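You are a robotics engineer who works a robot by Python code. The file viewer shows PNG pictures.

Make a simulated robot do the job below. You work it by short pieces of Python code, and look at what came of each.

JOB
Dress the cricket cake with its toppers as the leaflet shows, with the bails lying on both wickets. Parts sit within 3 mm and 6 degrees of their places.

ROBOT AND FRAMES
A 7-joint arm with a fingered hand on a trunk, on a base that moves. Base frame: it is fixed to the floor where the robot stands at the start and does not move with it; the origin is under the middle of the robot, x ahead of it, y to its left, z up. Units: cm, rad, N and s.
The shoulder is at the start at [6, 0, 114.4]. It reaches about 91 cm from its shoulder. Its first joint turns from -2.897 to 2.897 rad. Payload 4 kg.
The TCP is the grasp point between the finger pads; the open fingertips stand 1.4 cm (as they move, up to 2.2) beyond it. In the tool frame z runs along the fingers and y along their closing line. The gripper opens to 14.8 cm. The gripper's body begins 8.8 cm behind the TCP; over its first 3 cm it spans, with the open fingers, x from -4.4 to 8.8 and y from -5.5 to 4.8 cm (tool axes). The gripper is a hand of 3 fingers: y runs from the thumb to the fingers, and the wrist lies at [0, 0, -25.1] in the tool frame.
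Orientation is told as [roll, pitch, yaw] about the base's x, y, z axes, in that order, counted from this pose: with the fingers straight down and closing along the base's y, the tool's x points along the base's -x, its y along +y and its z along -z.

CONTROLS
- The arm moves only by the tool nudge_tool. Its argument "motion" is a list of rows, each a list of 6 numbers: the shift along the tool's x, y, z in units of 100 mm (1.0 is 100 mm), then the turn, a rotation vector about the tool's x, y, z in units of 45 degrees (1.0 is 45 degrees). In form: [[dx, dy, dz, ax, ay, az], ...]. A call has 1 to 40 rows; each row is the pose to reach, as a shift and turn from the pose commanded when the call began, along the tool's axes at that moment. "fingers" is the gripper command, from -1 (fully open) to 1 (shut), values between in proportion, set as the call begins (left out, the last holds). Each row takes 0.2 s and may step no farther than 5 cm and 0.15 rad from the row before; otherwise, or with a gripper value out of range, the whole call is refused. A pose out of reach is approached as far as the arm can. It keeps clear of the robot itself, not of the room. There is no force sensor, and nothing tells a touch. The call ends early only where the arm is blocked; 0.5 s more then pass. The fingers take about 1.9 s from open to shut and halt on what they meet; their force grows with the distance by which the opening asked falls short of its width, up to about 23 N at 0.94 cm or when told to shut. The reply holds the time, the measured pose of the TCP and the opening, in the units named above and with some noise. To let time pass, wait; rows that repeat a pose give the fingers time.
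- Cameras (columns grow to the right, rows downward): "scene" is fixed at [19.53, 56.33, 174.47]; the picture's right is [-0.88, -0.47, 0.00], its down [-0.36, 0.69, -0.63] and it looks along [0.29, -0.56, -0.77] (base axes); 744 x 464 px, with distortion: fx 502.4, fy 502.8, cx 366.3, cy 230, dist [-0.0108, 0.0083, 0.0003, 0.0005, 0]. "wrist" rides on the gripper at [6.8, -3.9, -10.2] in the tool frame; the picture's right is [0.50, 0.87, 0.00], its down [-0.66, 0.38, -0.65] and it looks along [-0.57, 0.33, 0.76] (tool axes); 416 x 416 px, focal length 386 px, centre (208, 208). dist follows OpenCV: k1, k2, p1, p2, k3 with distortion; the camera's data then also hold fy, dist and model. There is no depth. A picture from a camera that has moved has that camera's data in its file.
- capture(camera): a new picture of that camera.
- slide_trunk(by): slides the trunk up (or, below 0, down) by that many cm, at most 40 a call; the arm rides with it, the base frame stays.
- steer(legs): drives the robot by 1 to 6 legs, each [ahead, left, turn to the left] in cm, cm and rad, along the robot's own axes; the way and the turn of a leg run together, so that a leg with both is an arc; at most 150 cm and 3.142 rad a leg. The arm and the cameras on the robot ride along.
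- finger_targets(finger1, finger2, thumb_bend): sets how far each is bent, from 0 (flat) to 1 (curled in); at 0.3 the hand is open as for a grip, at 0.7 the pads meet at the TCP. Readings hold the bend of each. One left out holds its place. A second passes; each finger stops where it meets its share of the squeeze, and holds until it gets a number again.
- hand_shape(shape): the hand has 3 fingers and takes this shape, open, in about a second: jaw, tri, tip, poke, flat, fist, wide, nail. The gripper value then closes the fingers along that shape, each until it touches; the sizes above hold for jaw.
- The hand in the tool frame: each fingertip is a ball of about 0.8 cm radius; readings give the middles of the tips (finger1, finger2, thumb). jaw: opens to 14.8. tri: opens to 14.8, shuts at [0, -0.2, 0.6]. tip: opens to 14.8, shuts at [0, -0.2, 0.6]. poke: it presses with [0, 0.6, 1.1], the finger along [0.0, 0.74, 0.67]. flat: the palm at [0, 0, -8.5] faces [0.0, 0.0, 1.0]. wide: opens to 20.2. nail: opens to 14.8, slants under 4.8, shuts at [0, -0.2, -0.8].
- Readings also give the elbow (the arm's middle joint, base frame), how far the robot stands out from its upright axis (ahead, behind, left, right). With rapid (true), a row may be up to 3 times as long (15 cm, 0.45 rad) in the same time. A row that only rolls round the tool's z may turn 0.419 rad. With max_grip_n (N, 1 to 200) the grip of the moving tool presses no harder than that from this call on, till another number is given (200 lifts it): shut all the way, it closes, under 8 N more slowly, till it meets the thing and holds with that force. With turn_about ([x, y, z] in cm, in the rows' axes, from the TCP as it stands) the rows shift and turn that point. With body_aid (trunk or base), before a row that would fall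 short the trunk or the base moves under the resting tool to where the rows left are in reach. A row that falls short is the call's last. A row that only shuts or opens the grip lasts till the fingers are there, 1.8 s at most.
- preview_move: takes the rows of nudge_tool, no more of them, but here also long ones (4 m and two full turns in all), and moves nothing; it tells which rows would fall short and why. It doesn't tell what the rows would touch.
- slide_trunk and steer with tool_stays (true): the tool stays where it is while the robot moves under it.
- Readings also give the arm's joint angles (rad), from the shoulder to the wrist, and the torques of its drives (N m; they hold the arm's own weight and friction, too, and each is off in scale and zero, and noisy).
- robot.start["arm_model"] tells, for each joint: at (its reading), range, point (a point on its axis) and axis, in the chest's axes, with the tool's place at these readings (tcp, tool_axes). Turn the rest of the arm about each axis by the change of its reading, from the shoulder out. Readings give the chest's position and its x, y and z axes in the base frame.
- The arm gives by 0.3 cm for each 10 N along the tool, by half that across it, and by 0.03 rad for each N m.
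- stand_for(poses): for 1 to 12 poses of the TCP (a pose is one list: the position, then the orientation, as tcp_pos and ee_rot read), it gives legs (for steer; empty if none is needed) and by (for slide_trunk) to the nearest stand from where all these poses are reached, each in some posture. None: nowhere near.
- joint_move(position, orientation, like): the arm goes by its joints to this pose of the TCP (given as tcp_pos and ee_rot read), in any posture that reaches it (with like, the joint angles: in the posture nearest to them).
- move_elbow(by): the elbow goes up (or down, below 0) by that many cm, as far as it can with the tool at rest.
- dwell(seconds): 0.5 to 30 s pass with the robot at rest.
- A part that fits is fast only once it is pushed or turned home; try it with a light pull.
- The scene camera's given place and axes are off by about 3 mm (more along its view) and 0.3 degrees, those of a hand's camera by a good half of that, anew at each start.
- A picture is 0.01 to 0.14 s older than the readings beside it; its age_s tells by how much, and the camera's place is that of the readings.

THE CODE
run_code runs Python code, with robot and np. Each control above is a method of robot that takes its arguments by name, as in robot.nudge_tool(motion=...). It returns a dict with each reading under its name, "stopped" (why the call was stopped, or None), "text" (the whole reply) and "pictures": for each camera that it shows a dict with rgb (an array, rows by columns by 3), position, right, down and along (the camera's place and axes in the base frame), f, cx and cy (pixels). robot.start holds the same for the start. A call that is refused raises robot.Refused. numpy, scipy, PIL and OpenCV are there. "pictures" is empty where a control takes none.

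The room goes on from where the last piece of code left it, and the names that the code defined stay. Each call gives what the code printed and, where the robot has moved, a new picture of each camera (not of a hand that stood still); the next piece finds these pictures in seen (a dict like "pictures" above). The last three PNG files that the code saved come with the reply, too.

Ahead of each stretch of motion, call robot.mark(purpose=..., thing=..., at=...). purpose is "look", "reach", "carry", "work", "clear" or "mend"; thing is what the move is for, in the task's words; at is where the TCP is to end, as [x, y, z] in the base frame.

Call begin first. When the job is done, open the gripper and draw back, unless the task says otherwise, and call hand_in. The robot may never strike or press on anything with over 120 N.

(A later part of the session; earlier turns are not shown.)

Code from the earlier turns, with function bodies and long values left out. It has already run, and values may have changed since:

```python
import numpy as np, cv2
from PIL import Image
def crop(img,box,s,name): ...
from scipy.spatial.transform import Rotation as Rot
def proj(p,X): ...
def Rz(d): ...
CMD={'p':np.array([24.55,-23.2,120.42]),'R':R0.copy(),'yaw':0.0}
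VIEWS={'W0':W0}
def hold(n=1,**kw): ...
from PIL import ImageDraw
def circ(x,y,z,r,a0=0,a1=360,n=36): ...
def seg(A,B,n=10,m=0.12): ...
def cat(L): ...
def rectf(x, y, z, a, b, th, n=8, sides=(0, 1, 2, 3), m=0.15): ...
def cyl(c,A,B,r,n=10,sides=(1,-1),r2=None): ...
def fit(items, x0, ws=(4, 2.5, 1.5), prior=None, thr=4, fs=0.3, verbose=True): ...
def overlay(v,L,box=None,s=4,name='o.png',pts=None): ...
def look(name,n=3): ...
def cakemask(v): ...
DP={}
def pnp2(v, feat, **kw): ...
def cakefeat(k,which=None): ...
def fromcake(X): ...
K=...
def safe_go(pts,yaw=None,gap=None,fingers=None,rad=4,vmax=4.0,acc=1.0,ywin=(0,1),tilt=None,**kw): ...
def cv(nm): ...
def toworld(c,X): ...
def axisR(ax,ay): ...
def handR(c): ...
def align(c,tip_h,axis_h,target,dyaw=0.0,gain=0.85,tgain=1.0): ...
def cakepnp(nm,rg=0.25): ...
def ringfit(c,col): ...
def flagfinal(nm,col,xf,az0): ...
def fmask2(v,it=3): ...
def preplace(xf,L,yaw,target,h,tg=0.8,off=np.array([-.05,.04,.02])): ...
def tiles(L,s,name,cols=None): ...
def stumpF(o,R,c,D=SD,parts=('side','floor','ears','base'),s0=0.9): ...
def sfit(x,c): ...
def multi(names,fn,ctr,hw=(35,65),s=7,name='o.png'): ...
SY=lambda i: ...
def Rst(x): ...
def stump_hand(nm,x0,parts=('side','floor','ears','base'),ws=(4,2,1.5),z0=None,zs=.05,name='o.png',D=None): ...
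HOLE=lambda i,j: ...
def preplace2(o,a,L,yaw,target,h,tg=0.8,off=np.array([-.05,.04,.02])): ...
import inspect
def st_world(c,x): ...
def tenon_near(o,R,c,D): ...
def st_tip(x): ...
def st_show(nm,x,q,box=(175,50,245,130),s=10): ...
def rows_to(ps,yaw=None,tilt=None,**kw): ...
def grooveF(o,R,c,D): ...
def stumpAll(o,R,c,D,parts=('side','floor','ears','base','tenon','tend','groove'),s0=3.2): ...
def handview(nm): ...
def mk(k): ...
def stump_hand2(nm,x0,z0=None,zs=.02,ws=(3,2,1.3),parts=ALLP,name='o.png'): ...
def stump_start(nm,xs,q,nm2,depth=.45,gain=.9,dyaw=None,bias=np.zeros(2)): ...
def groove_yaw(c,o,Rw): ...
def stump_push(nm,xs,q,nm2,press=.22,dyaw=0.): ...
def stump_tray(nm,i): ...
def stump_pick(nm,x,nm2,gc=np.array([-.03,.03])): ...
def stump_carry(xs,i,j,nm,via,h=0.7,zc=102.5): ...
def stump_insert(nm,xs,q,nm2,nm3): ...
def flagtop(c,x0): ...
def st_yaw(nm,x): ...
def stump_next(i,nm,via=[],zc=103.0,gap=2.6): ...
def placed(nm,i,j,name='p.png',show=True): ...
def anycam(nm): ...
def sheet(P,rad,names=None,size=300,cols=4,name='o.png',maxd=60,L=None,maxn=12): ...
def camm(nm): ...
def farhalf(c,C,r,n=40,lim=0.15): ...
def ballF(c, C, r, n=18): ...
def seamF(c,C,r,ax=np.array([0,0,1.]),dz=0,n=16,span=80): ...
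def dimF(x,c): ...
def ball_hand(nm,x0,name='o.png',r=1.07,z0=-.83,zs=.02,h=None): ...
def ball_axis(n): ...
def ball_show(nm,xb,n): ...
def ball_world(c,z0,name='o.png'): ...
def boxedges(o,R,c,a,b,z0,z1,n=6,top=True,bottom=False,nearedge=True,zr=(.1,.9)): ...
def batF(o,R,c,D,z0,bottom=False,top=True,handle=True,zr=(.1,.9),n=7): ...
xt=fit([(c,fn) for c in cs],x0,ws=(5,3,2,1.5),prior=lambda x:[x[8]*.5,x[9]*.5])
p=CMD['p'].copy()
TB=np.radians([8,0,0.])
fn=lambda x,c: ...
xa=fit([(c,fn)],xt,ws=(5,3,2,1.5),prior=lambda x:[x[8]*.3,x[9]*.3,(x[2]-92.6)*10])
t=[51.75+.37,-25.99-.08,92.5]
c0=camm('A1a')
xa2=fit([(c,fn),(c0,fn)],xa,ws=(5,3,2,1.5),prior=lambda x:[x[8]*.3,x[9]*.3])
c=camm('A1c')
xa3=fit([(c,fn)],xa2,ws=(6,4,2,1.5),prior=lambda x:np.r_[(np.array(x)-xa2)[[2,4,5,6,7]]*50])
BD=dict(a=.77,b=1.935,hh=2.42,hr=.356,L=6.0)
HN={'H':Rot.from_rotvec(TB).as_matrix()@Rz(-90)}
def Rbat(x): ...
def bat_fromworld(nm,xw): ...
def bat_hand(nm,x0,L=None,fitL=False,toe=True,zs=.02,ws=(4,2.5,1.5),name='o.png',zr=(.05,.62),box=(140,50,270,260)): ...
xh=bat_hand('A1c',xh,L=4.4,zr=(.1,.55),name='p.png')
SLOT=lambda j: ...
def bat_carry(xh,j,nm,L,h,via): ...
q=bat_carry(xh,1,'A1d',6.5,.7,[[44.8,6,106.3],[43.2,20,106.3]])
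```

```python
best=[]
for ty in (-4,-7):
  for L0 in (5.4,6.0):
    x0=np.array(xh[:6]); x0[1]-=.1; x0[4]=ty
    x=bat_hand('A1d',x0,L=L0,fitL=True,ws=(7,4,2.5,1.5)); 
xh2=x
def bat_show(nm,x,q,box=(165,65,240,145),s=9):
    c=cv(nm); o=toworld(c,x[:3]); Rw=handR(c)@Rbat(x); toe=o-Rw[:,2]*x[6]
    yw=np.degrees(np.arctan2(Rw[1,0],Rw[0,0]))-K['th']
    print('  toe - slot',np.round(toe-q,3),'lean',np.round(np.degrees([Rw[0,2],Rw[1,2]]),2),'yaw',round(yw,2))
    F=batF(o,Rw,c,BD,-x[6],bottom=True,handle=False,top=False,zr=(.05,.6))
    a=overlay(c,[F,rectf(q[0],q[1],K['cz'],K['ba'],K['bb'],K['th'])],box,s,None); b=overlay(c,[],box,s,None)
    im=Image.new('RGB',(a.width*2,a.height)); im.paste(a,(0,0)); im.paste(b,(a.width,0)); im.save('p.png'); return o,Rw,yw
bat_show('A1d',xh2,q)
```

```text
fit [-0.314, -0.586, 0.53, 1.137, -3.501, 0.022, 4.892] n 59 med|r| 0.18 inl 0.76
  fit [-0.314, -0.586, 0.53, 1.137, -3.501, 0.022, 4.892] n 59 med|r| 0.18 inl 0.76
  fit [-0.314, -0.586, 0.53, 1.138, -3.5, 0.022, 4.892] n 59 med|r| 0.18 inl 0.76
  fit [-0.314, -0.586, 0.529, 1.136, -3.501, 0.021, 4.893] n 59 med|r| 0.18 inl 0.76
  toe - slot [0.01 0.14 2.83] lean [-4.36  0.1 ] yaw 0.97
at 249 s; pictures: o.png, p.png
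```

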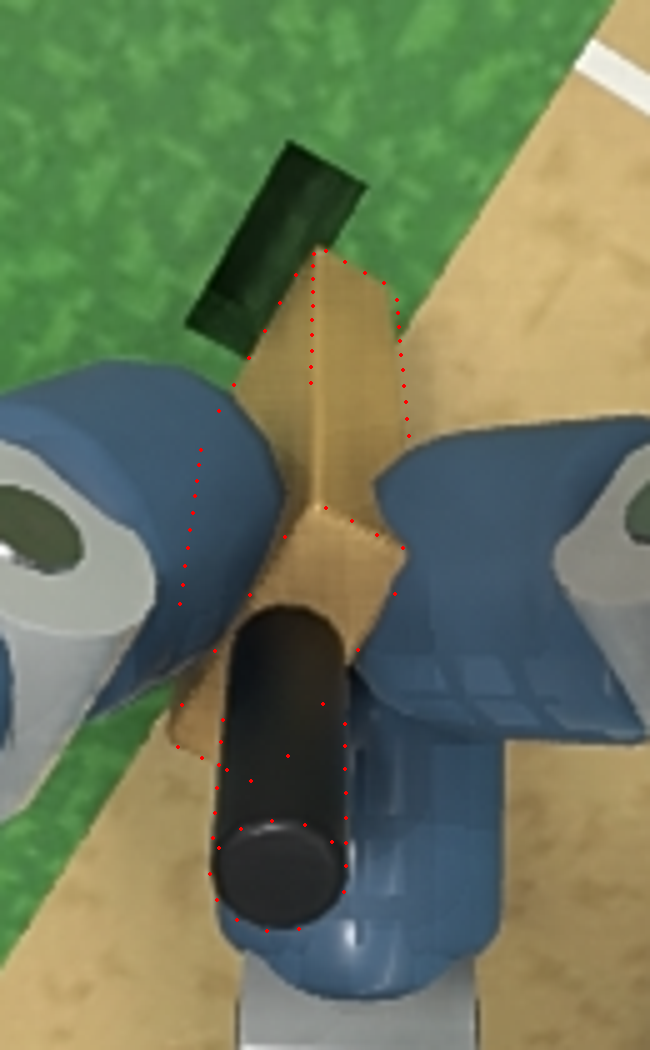

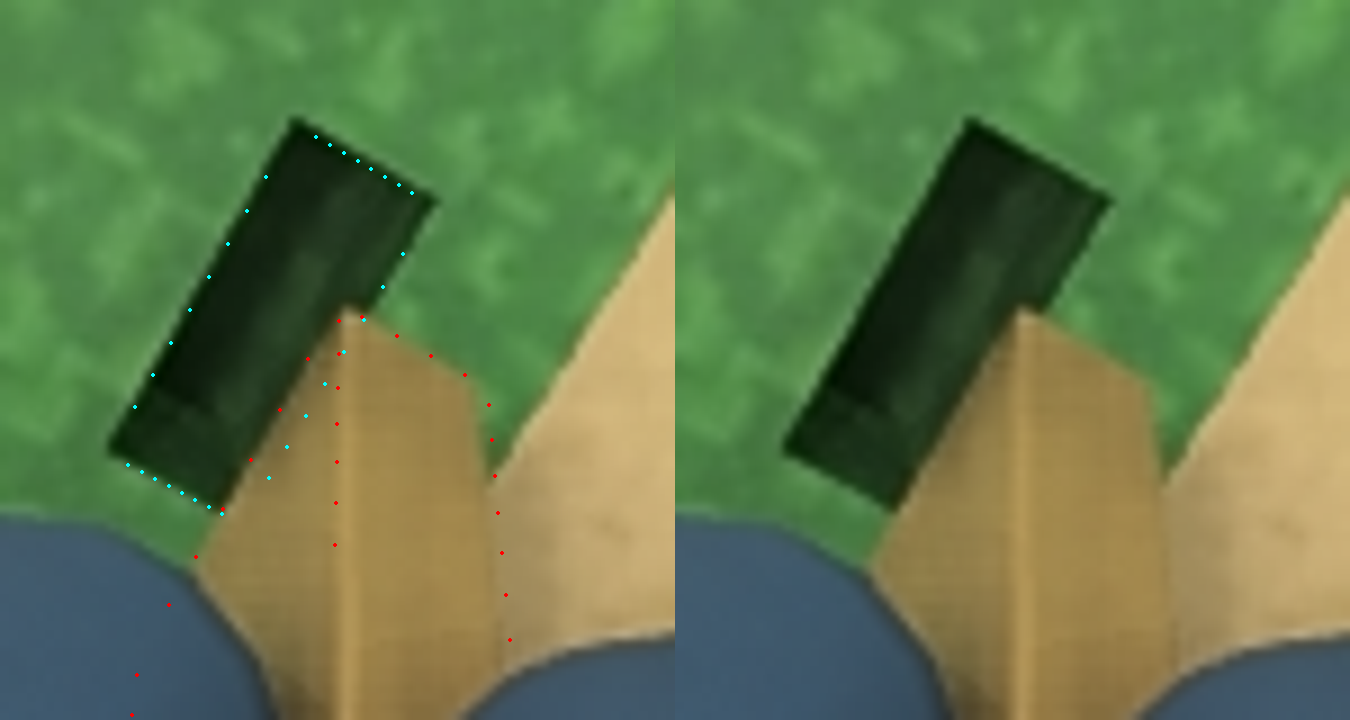

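```python
def batF2(o,R,c,D,L,toe=True,zr=(.03,.6)):
    o=np.array(o,float); loc=lambda F:(F[0]@R.T+o,F[1]@R.T); a,b=D['a']/2,D['b']/2; d=R[:,2]; E=[]
    # seen from azimuth about 120: faces -x and +y show
    z=lambda f:-L*(1-f)
    E.append(loc(seg([a,b,z(zr[0])],[a,b,z(zr[1])],12,0)))
    E.append(loc(seg([-a,-b,-1.0],[-a,-b,-.1],5,0)))
    E.append(loc(seg([-a,-b,0],[-a+.25,-b,0],3,.2))); E.append(loc(seg([a,b,0],[a,b-.9,0],4,.15)))
    if toe: E+= [loc(seg([-a,b,-L],[a,b,-L],7,.12)),loc(seg([-a,b,-L],[-a,-b,-L],12,.06))]
    E.append(cyl(c,o+d*.3,o+d*(D['hh']-.3),D['hr'],10)); E.append(loc(circ(0,0,D['hh'],D['hr'],0,340,18)))
    az=np.degrees(np.arctan2(*(R.T@(c['position']-o))[1::-1])); E.append(loc(circ(0,0,0,D['hr'],az-60,az+60,8)))
    return cat(E)
def bat_hand(nm,x0,L=None,fitL=False,toe=True,z=None,ws=(4,2.5,1.5),name='o.png',zr=(.03,.6),box=(140,50,270,260),verbose=True):
    h=handview(nm); L=L or BD['L']; x0=np.array(x0[:6]); w0=HN['H']@x0[:3]; z=w0[2] if z is None else z
    def full(y): return np.r_[HN['H'].T@np.array([y[0],y[1],z]),y[2:5],y[5] if fitL else L]
    def fn(y,c): x=full(y); return batF2(x[:3],Rbat(x),c,BD,x[6],toe,zr)
    y=fit([(h,fn)],np.r_[w0[:2],x0[3:6],[L] if fitL else []],ws=ws,prior=lambda y:[(y[4]-x0[5])*.05],thr=2.5,verbose=verbose)
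    cc,f,t,n,ok=fit.D[0]; e=((proj(cc,fn(y,cc)[0])-t)*n).sum(1)[ok]; bat_hand.cost=np.log1p((e/.3)**2).mean()
    overlay(h,[fn(y,h)],box,5,name); return full(y)
# shape from the tray views, with the same features
cA=[camm('A1a'),camm('A1b')]
f2=lambda x,c: batF2(x[:3],Rz(x[3])@axisR(x[8],x[9]),c,dict(a=x[4],b=x[5],hh=x[6],hr=x[7]),x[2]-88.2,True,(.05,.95))
xa4=fit([(c,f2) for c in cA],xa2,ws=(2.5,1.5))
BD.update(a=xa4[4],b=xa4[5],hh=xa4[6],hr=xa4[7])
for z in (0.05,.15,.25,.35):
    x0=np.r_[HN['H'].T@np.array([-.4,0,z]),1.5,-4,0]
    x=bat_hand('A1d',x0,L=5.7,fitL=True,ws=(6,4,2.5,1.5)); print(z,round(bat_hand.cost,3)); bat_show('A1d',x,q)
    if z==.15: xh2=x
x=bat_hand('A1d',xh2,L=xh2[6],fitL=True); bat_show('A1d',x,q)
```

```text
fit [51.793, -26.042, 92.539, 0.439, 0.763, 1.967, 2.435, 0.357, 1.575, 1.208] n 166 med|r| 0.24 inl 0.88
  fit [-0.421, -0.035, 2.063, -3.191, -0.118, 5.075] n 77 med|r| 0.27 inl 0.82
0.05 0.916
  toe - slot [ 0.17 -0.06  2.14] lean [-4.04 -0.81] yaw 0.82
  fit [-0.448, 0.013, 1.745, -3.272, 0.129, 5.084] n 78 med|r| 0.25 inl 0.83
0.15 0.861
  toe - slot [ 0.15 -0.04  2.23] lean [-4.11 -0.51] yaw 1.07
  fit [-0.478, 0.063, 1.517, -3.323, 0.304, 5.057] n 77 med|r| 0.17 inl 0.82
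0.25 0.745
  toe - slot [ 0.12 -0.01  2.35] lean [-4.16 -0.29] yaw 1.25
  fit [-0.508, 0.109, 1.188, -3.463, 0.689, 5.075] n 76 med|r| 0.19 inl 0.83
0.35 0.768
  toe - slot [0.1  0.01 2.44] lean [-4.3   0.01] yaw 1.64
  fit [-0.448, 0.013, 1.745, -3.272, 0.129, 5.084] n 78 med|r| 0.25 inl 0.83
  toe - slot [ 0.15 -0.04  2.23] lean [-4.11 -0.51] yaw 1.07
at 249 s; pictures: o.png, p.png
```

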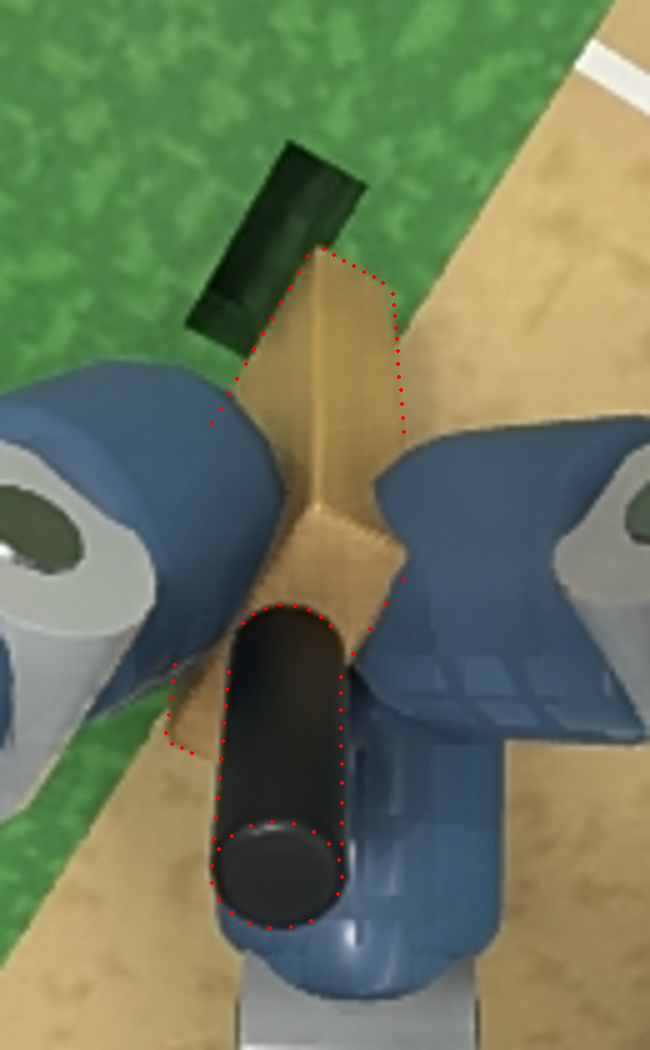

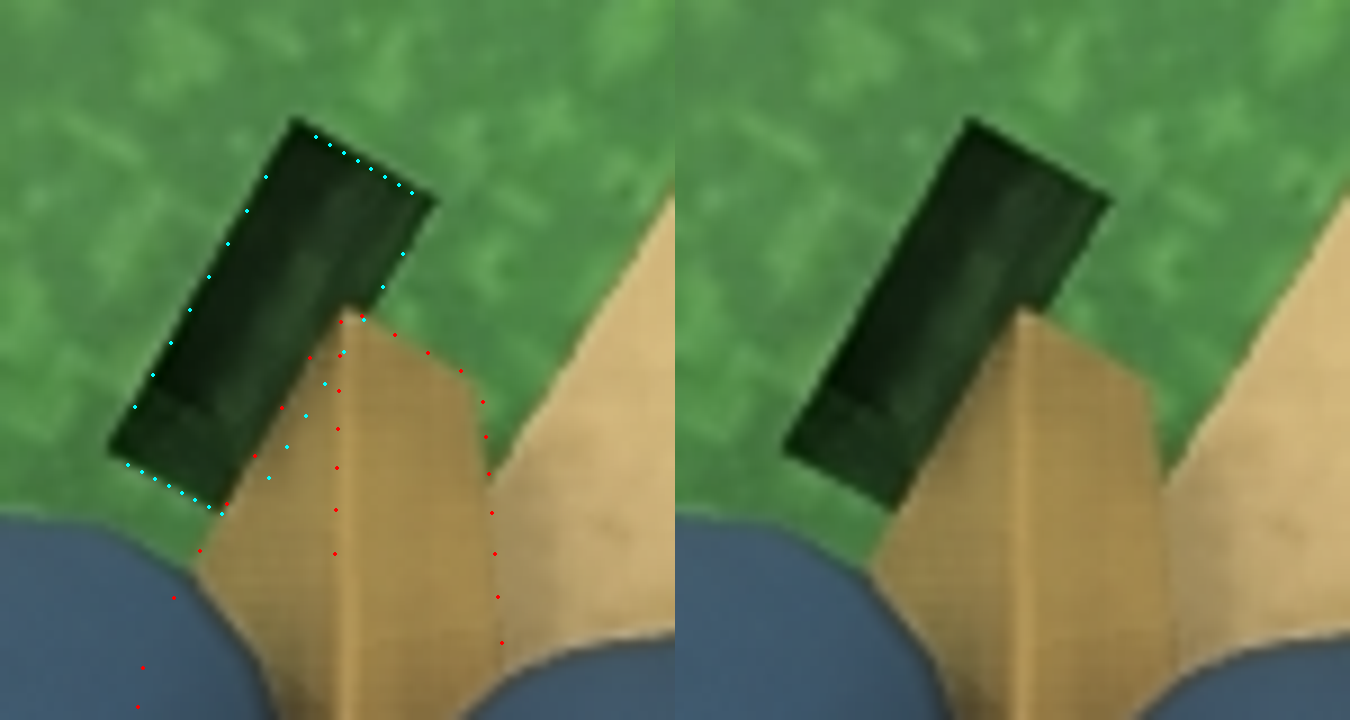

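```python
def enh(nm,P,rad,size=500,gain=3.5,L=None):
    c=anycam(nm); P=np.array(P); d=(P-c['position'])@c['along']; u=proj(c,P[None])[0]; h=rad*c['f']/d
    g=np.clip(255*(c['rgb']/255.*gain)**.8,0,255).astype(np.uint8)
    t=Image.fromarray(g).transform((size,size),Image.EXTENT,(u[0]-h,u[1]-h,u[0]+h,u[1]+h),Image.BICUBIC); dr=ImageDraw.Draw(t); dr.text((3,3),nm,fill='red')
    for kk,X in enumerate(L(c) if L else []):
        if isinstance(X,tuple): X=X[0]
        for w in proj(c,np.array(X).reshape(-1,3)):
            a,b=(w-u+h)*size/(2*h); dr.ellipse([a-1.5,b-1.5,a+1.5,b+1.5],fill=['red','yellow','magenta','cyan'][kk%4])
    return t
def row(ims,name):
    im=Image.new('RGB',(sum(i.width for i in ims),max(i.height for i in ims))); x=0
    for i in ims: im.paste(i,(x,0)); x+=i.width
    im.save(name)
Lf=lambda c:[seg([q[0]-.42,q[1]-1.03,K['cz']-d],[q[0]+.42,q[1]-1.03,K['cz']-d],5,0) for d in (0.7,1.2,1.7)]
row([enh(n,q,1.5,L=Lf) for n in ('A1d','T1d','T1f')],'o.png')
cs=[camm(n) for n in ('T1d','T1e','A1d')]
xsl=fit([(c,lambda x,c: rectf(x[0],x[1],K['cz'],x[2],x[3],K['th'])) for c in cs[:2]],[q[0],q[1],.84,2.05],ws=(2,1.5))
```

```text
fit [42.674, 32.205, 0.863, 2.057] n 64 med|r| 0.06 inl 1.0
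at 249 s; pictures: o.png
```

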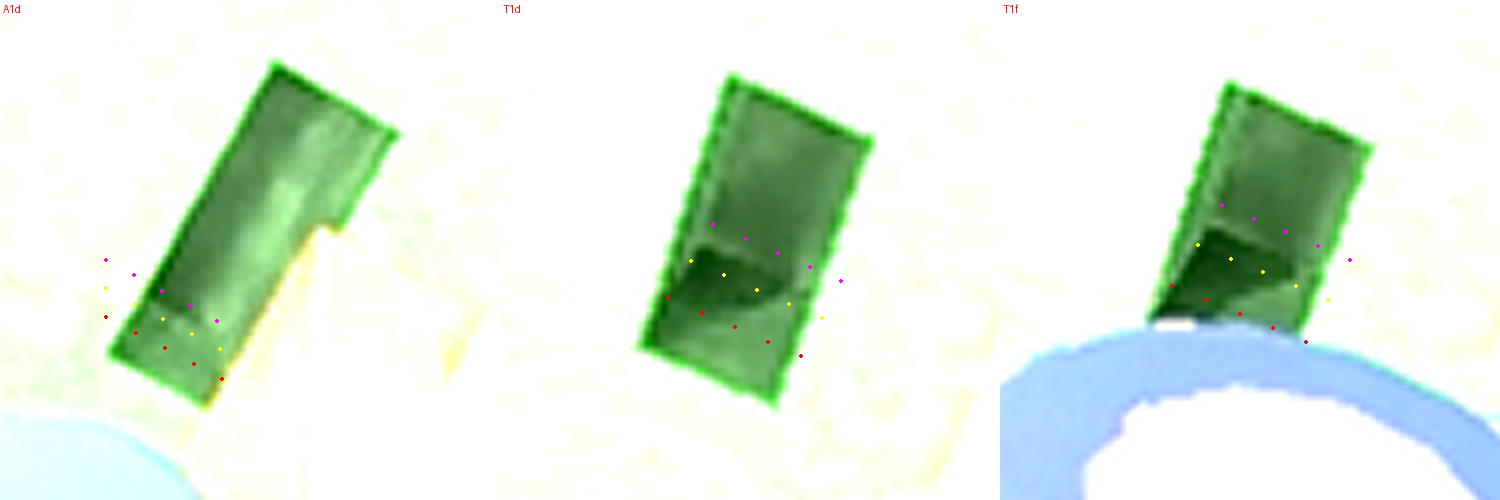

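```python
def f3(x,c,dx=(0,0)):
    o=np.array([x[0]+dx[0],x[1]+dx[1],x[2]]); R=Rz(x[3]); D=dict(a=x[4],b=x[5],hh=x[6],hr=x[7]); L=x[2]-88.2
    loc=lambda F:(F[0]@R.T+o,F[1]@R.T); a,b=x[4]/2,x[5]/2
    return cat([batF2(o,R,c,D,L,False,(.05,.95)),loc(seg([-a,-b,-L+.2],[-a,-b,-1.2],8,0)),loc(seg([-a,b+x[8],-L],[a,b+x[8],-L],7,.12)),loc(seg([-a-x[8],b,-L],[-a-x[8],-b,-L],12,.06))])
xa5=fit([(cA[0],f3),(cA[1],lambda x,c:f3(x,c,x[9:11]))],[51.75,-25.98,92.6,0,.76,1.95,2.5,.357,.05,0,0],ws=(3,2,1.5))
row([overlay(cA[0],[f3(xa5,cA[0])],(165,65,235,180),7,None),overlay(cA[1],[f3(xa5,cA[1],xa5[9:11])],(165,90,245,245),6,None)],'q.png')
BD.update(a=xa5[4],b=xa5[5],hh=xa5[6],hr=xa5[7])
for z in (.1,.2,.3,.4):
    x0=np.r_[HN['H'].T@np.array([-.4,0,z]),1.,-4,0]
    x=bat_hand('A1d',x0,L=5.5,fitL=True,ws=(6,4,2.5,1.5)); print(z,round(bat_hand.cost,3)); bat_show('A1d',x,q)
```

```text
fit [51.74, -25.972, 92.772, -0.062, 0.75, 1.923, 2.525, 0.349, 0.027, -0.022, 0.048] n 181 med|r| 0.12 inl 0.93
  fit [-0.433, 0.001, 0.924, -3.754, -1.044, 5.446] n 77 med|r| 0.29 inl 0.73
0.1 1.002
  toe - slot [ 0.24 -0.13  1.82] lean [-4.63  0.38] yaw -0.09
  fit [-0.461, 0.045, 0.557, -3.894, -1.005, 5.498] n 78 med|r| 0.28 inl 0.78
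0.2 0.882
  toe - slot [ 0.23 -0.12  1.87] lean [-4.77  0.75] yaw -0.05
  fit [-0.491, 0.089, 0.221, -4.046, -0.851, 5.542] n 78 med|r| 0.19 inl 0.79
0.3 0.801
  toe - slot [ 0.22 -0.11  1.93] lean [-4.92  1.07] yaw 0.11
  fit [-0.523, 0.137, -0.031, -4.169, -0.504, 5.539] n 78 med|r| 0.16 inl 0.85
0.4 0.753
  toe - slot [ 0.2  -0.08  2.03] lean [-5.04  1.3 ] yaw 0.46
at 249 s; pictures: q.png, o.png, p.png
```

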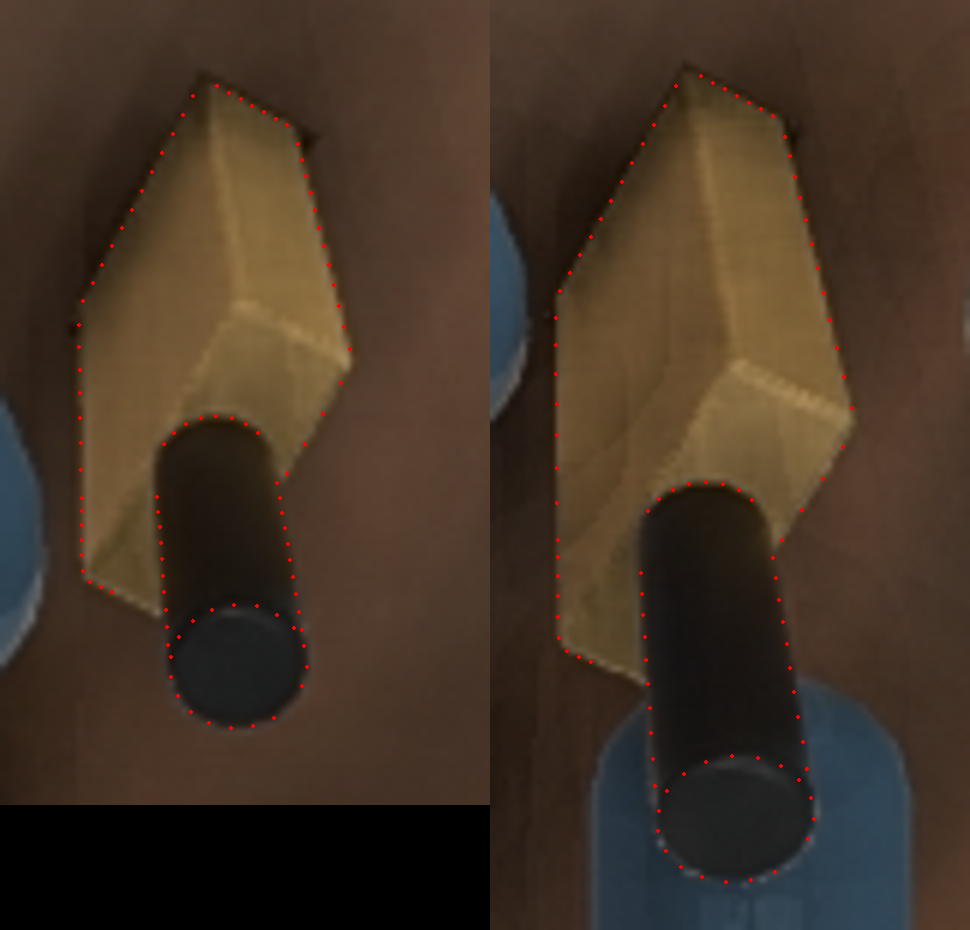

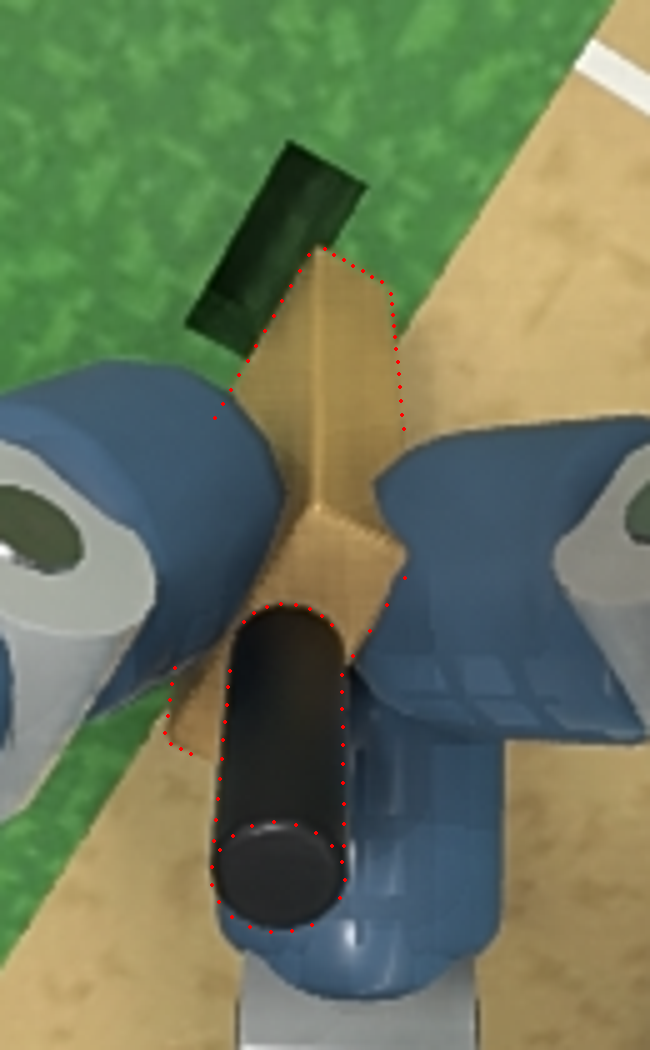

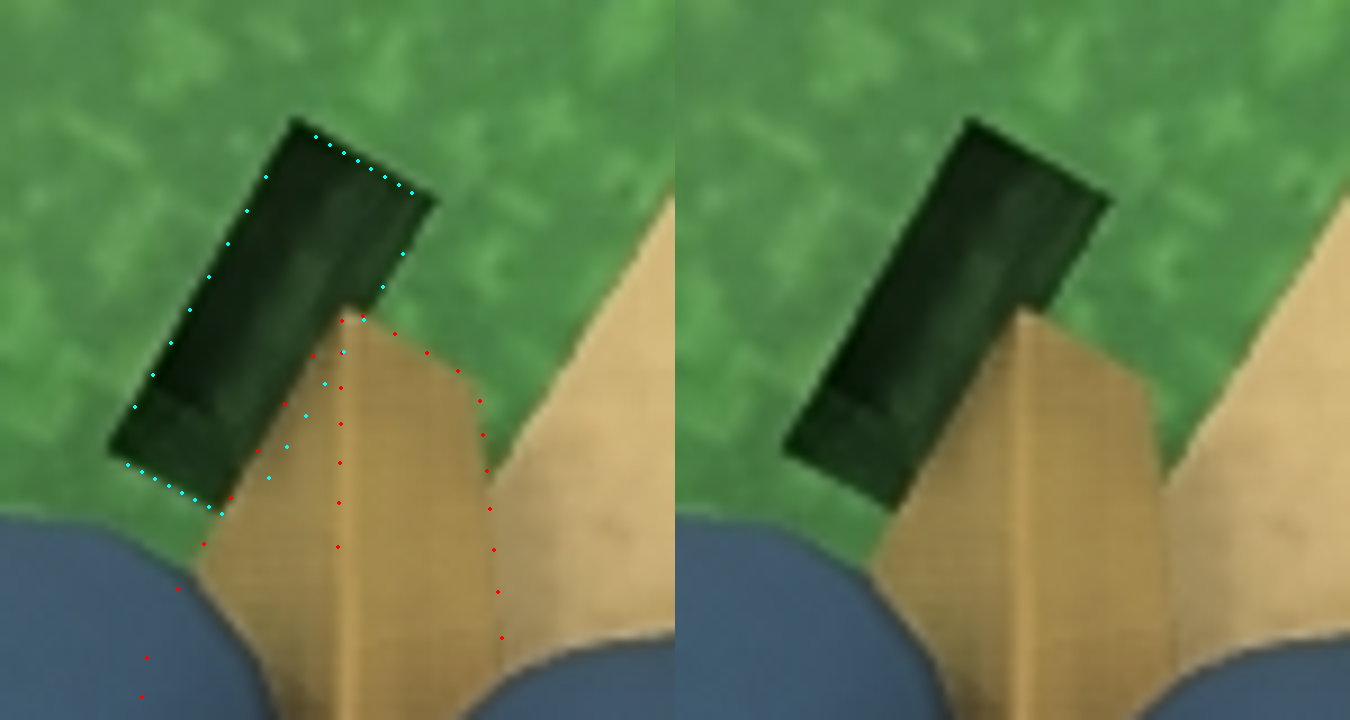

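```python
BD['L']=5.55; K.update(ba=.87,bb=2.06); q=np.array([42.674,32.195,K['cz']])
xh2=bat_hand('A1d',np.r_[HN['H'].T@np.array([-.51,.13,.38]),0,-4.1,-.5]); o,Rw,yw=bat_show('A1d',xh2,q)
c=cv('A1d'); a=Rbat(xh2)[:,2]
p,yaw,tilt=align(c,xh2[:3]-a*xh2[6],a,q+[0,0,.6],dyaw=-yw*.5,gain=1.0,tgain=.92)
print(p,yaw,np.degrees(tilt))
safe_go([p],yaw=yaw,tilt=tilt)
look('A1e'); cakepnp('A1e'); xh3=bat_hand('A1e',xh2); bat_show('A1e',xh3,q); x_=bat_hand('A1e',xh3,fitL=True)
```

```text
fit [-0.516, 0.127, -0.001, -4.142, -0.625] n 78 med|r| 0.15 inl 0.83
  toe - slot [ 0.2  -0.12  2.  ] lean [-5.02  1.28] yaw 0.34
  tip [-5.8   5.41  2.  ] err [-0.2   0.12 -1.4 ] lean [ 1.17  4.62 -0.  ] dyaw -0.17
[43.3  32.07 97.72] -89.0185341721469 [7.65 3.77 0.  ]
t 249.5 stop None tcp [43.21, 32.06, 97.74] cmd [43.3  32.07 97.72] rot [ -3.7   7.8 -89.1] gap 1.05 
  tips [[0.63, 0.44, 0.32], [-0.72, 0.46, 0.26], [-0.05, -1.27, 0.55]] bend [0.71, 0.71, 0.67] 
  q [-1.297, 0.801, -0.963, 1.702, 0.902, 1.112, -0.014] tau [0.07, -13.11, -4.54, -3.11, 0.3, 0.1, -0.03] chest [-0.03, -0.05, 114.37]
A1e tool [43.137, 32.144, 97.843] [-3.64, 7.8, -89.09] spread [0. 0. 0.]
  pnp [-0.0, -0.0, 0.0, 0.0, 0.0, 0.0] n 143 med 0.27 inl 0.82
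  tool [43.14 32.14 97.84] minus cmd [-0.16  0.08  0.13]
  fit [-0.521, 0.13, -0.019, -4.154, -0.264] n 78 med|r| 0.18 inl 0.88
  toe - slot [0.02 0.05 0.63] lean [-0.55  0.21] yaw 1.05
  fit [-0.521, 0.13, -0.06, -4.176, -0.289, 5.569] n 78 med|r| 0.18 inl 0.88
at 250 s; pictures: scene, wrist, p.png, o.png
```

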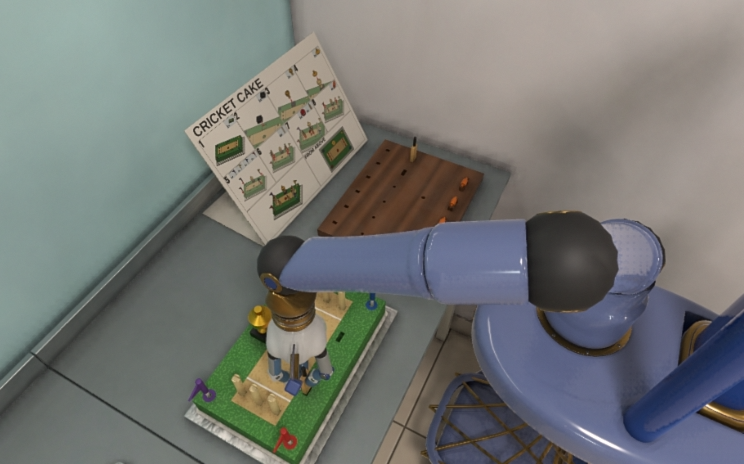

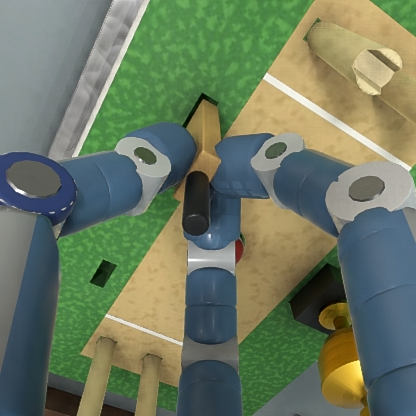

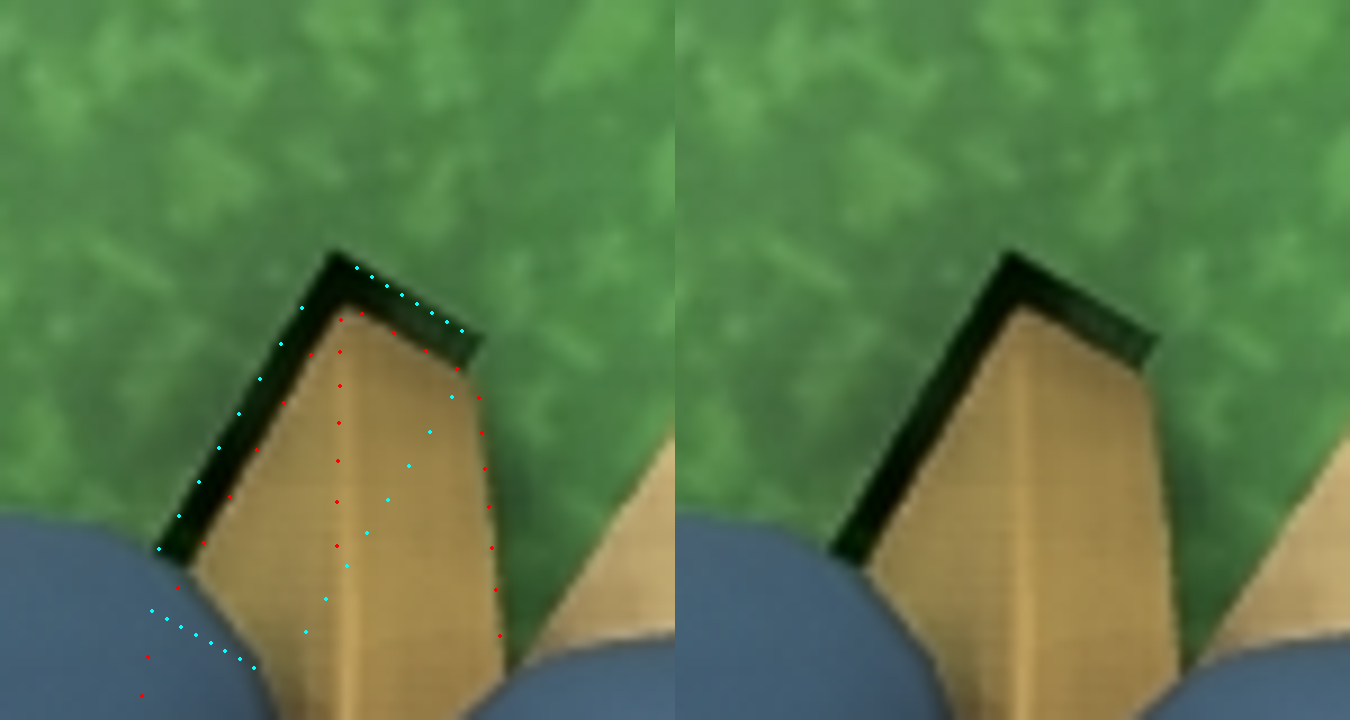

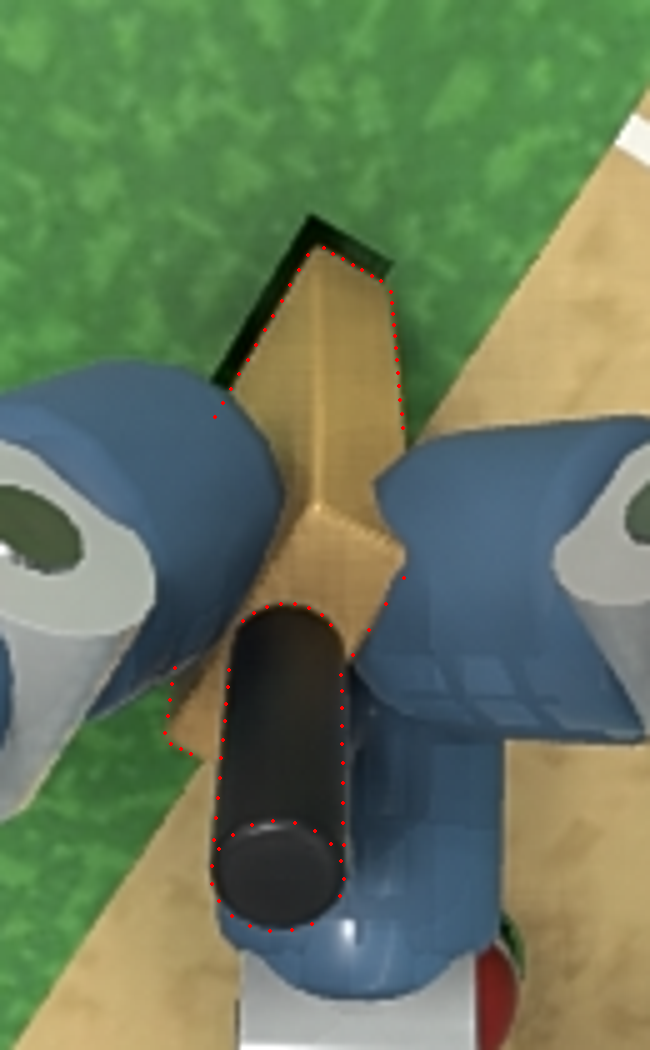

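```python
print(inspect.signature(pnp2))
def slot_local(nm,q):
    c=camm(nm); a,b=K['ba']/2,K['bb']/2; z=K['cz']
    fn=lambda x,c: cat([seg([x[0]-a,x[1]+b,z],[x[0]-a,x[1]-b*.6,z],12,.06),seg([x[0]-a,x[1]+b,z],[x[0]+a,x[1]+b,z],8,.12)])
    x=fit([(c,fn)],q[:2]+1e-3,ws=(1.8,1.3),thr=2.5); return np.r_[x,z]
VIEWS['A1e']['mask']=cakemask(VIEWS['A1e'])
d=pnp2(VIEWS['A1e'],cakefeat(K,['out','ring','pitch','crease']),rg=.3,sp=(.13,.09)); DP['A1e']=d
ql=slot_local('A1e',q); bat_show('A1e',xh3,ql)
c=cv('A1e'); toe=toworld(c,xh3[:3]-Rbat(xh3)[:,2]*xh3[6]); v=toe-c['position']; print(v/-v[2])
```

```text
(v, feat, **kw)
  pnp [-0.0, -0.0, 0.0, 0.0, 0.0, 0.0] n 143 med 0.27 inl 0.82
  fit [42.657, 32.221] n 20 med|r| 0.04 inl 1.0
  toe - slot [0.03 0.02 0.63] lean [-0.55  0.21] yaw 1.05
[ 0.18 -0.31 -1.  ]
at 250 s; pictures: p.png
```

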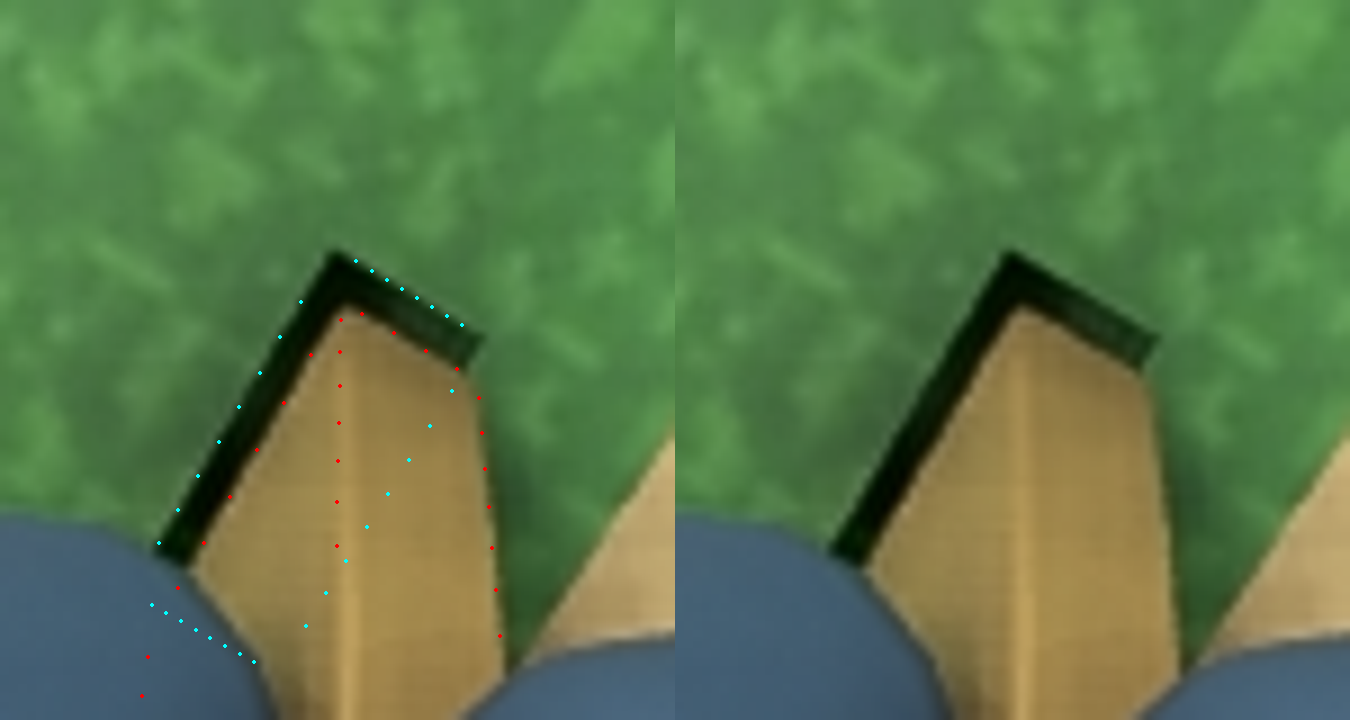

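```python
c=cv('A1e'); a=Rbat(xh3)[:,2]
p,yaw,tilt=align(c,xh3[:3]-a*xh3[6],a,ql,dyaw=-.8,gain=1.0,tgain=0)
rows_to([p+[-.015,.02,.3],p+[-.01,.01,.1],p+[0,0,-.12],p+[.005,-.01,-.42]],yaw=yaw,tilt=tilt)
look('A1f'); cakepnp('A1f'); xh4=bat_hand('A1f',xh3,toe=False,zr=(.15,.62)); bat_show('A1f',xh4,q)
```

```text
tip [-5.98  5.57  0.63] err [-0.03 -0.02 -0.63] lean [ 0.  0. -0.] dyaw -0.8
t 250.8 stop None tcp [43.27, 32.04, 96.66] cmd [43.27 32.03 96.67] rot [ -3.7   7.7 -90.1] gap 1.04 
  tips [[0.54, 0.56, 0.27], [-0.52, 0.62, 0.25], [-0.05, -1.27, 0.55]] bend [0.71, 0.71, 0.67] 
  q [-1.29, 0.815, -0.948, 1.712, 0.92, 1.087, -0.012] tau [-0.03, -12.66, -5.02, -3.27, 0.14, 0.19, 0.12] chest [-0.03, -0.04, 114.37]
A1f tool [43.097, 32.075, 96.676] [-3.78, 7.89, -90.13] spread [0. 0. 0.]
  pnp [0.033, 0.011, 0.026, -0.029, -0.121, 0.119] n 131 med 0.09 inl 0.88
  tool [43.13 32.09 96.7 ] minus cmd [-0.14  0.06  0.03]
  fit [-0.481, 0.119, 0.593, -3.293, 0.075] n 63 med|r| 0.21 inl 0.84
  toe - slot [-0.03  0.05 -0.52] lean [ 0.33 -0.48] yaw 0.48
at 251 s; pictures: scene, wrist, o.png, p.png
```

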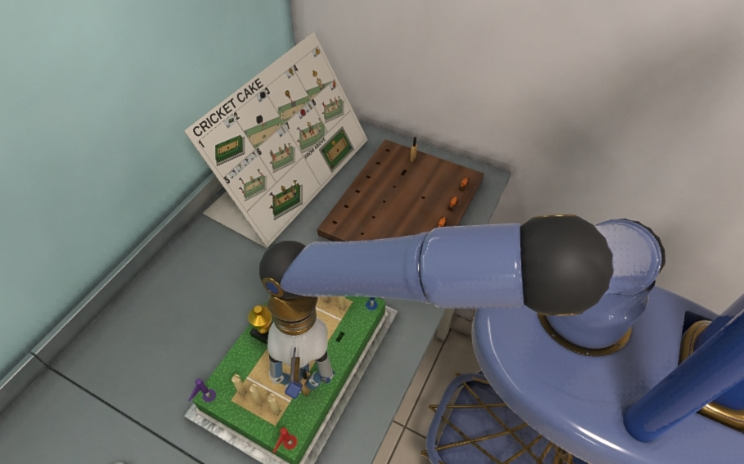

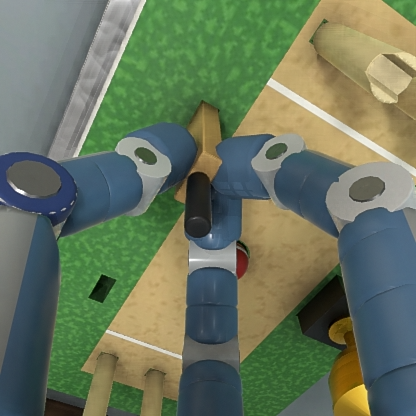

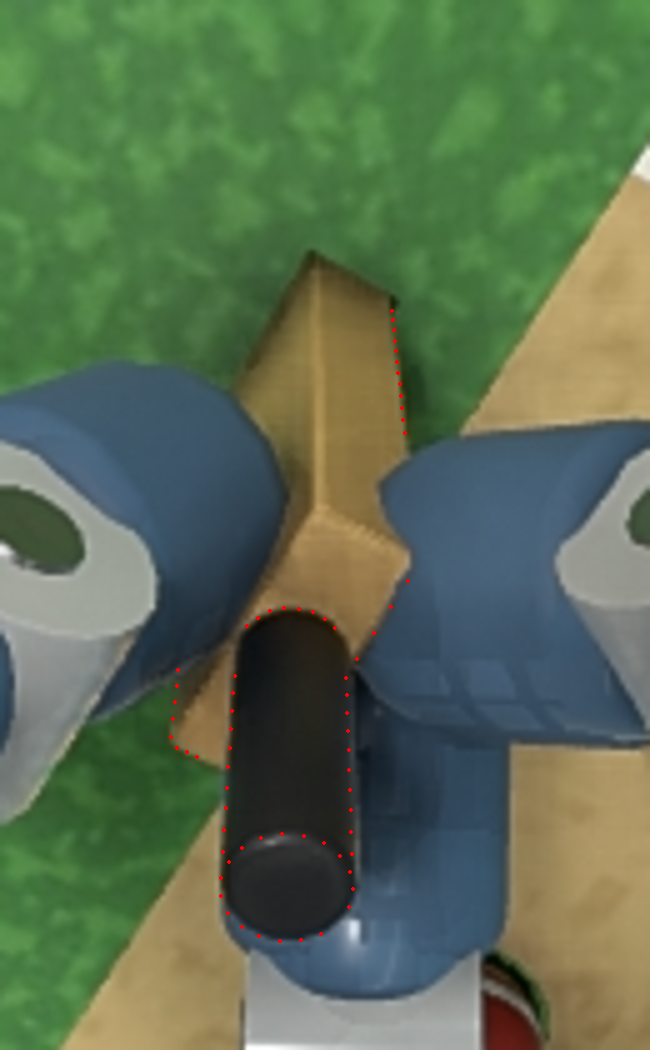

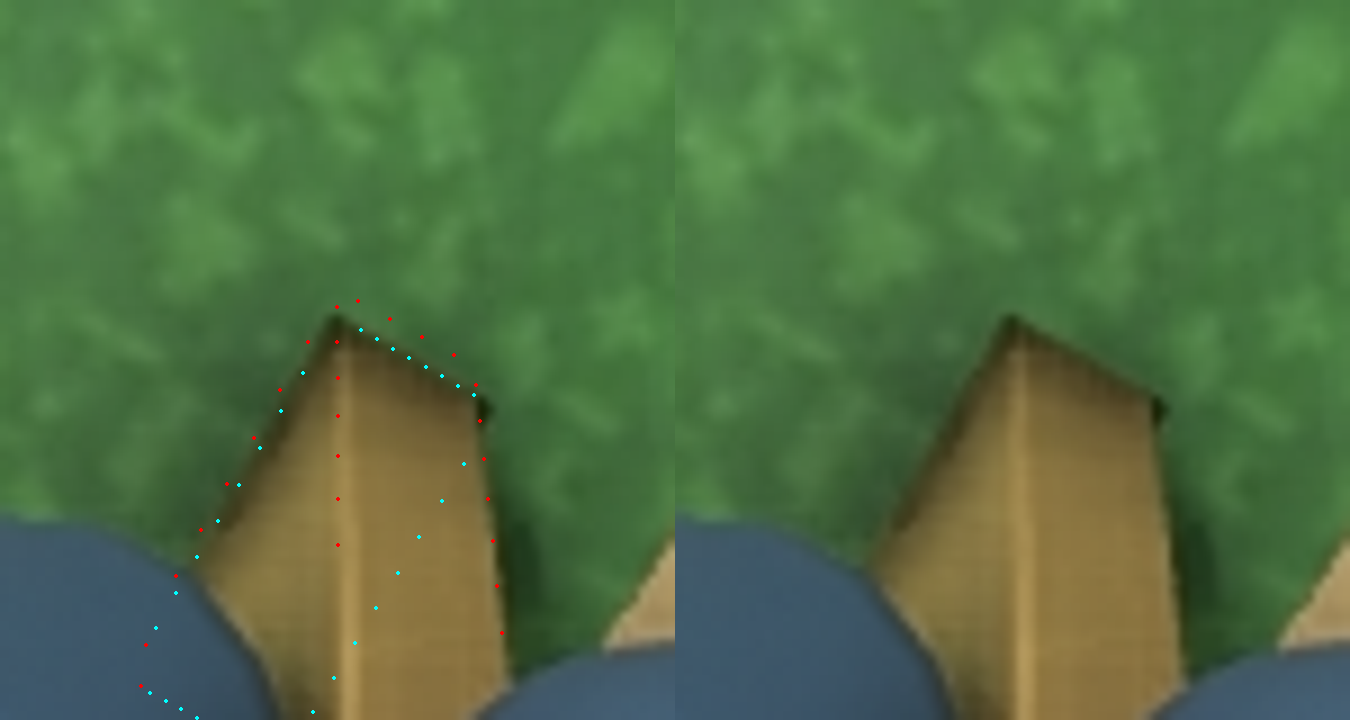

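```python
p0=CMD['p'].copy()
robot.mark(purpose='work',thing='bat',at=[float(v) for v in p0+[0,0,-1.25]])
rows_to([p0+[0,0,-.35],p0+[0,0,-.75],p0+[0,0,-1.02],p0+[0,0,-1.25]])
look('A1g'); cakepnp('A1g'); xh5=bat_hand('A1g',xh4,toe=False,zr=(.3,.62)); bat_show('A1g',xh5,q)
```

```text
t 251.9 stop None tcp [43.19, 32.03, 95.91] cmd [43.27 32.03 95.42] rot [ -3.6   7.9 -90. ] gap 1.13 
  tips [[0.54, 0.56, 0.27], [-0.52, 0.62, 0.25], [-0.05, -1.27, 0.55]] bend [0.71, 0.71, 0.67] 
  q [-1.279, 0.826, -0.932, 1.717, 0.932, 1.07, -0.023] tau [0.74, -8.85, -2.85, -1.27, -0.34, -0.41, 0.01] chest [0.01, -0.01, 114.43]
A1g tool [43.214, 32.134, 95.835] [-3.63, 8.0, -90.13] spread [0. 0. 0.]
  pnp [-0.068, -0.064, 0.065, 0.007, -0.098, 0.099] n 121 med 0.1 inl 0.9
  tool [43.15 32.07 95.9 ] minus cmd [-0.12  0.04  0.48]
  fit [-0.386, 0.012, 1.096, -2.498, -0.982] n 62 med|r| 0.27 inl 0.73
  toe - slot [ 0.01 -0.01 -1.32] lean [ 0.99 -1.07] yaw -0.61
at 252 s; pictures: scene, wrist, o.png, p.png
```

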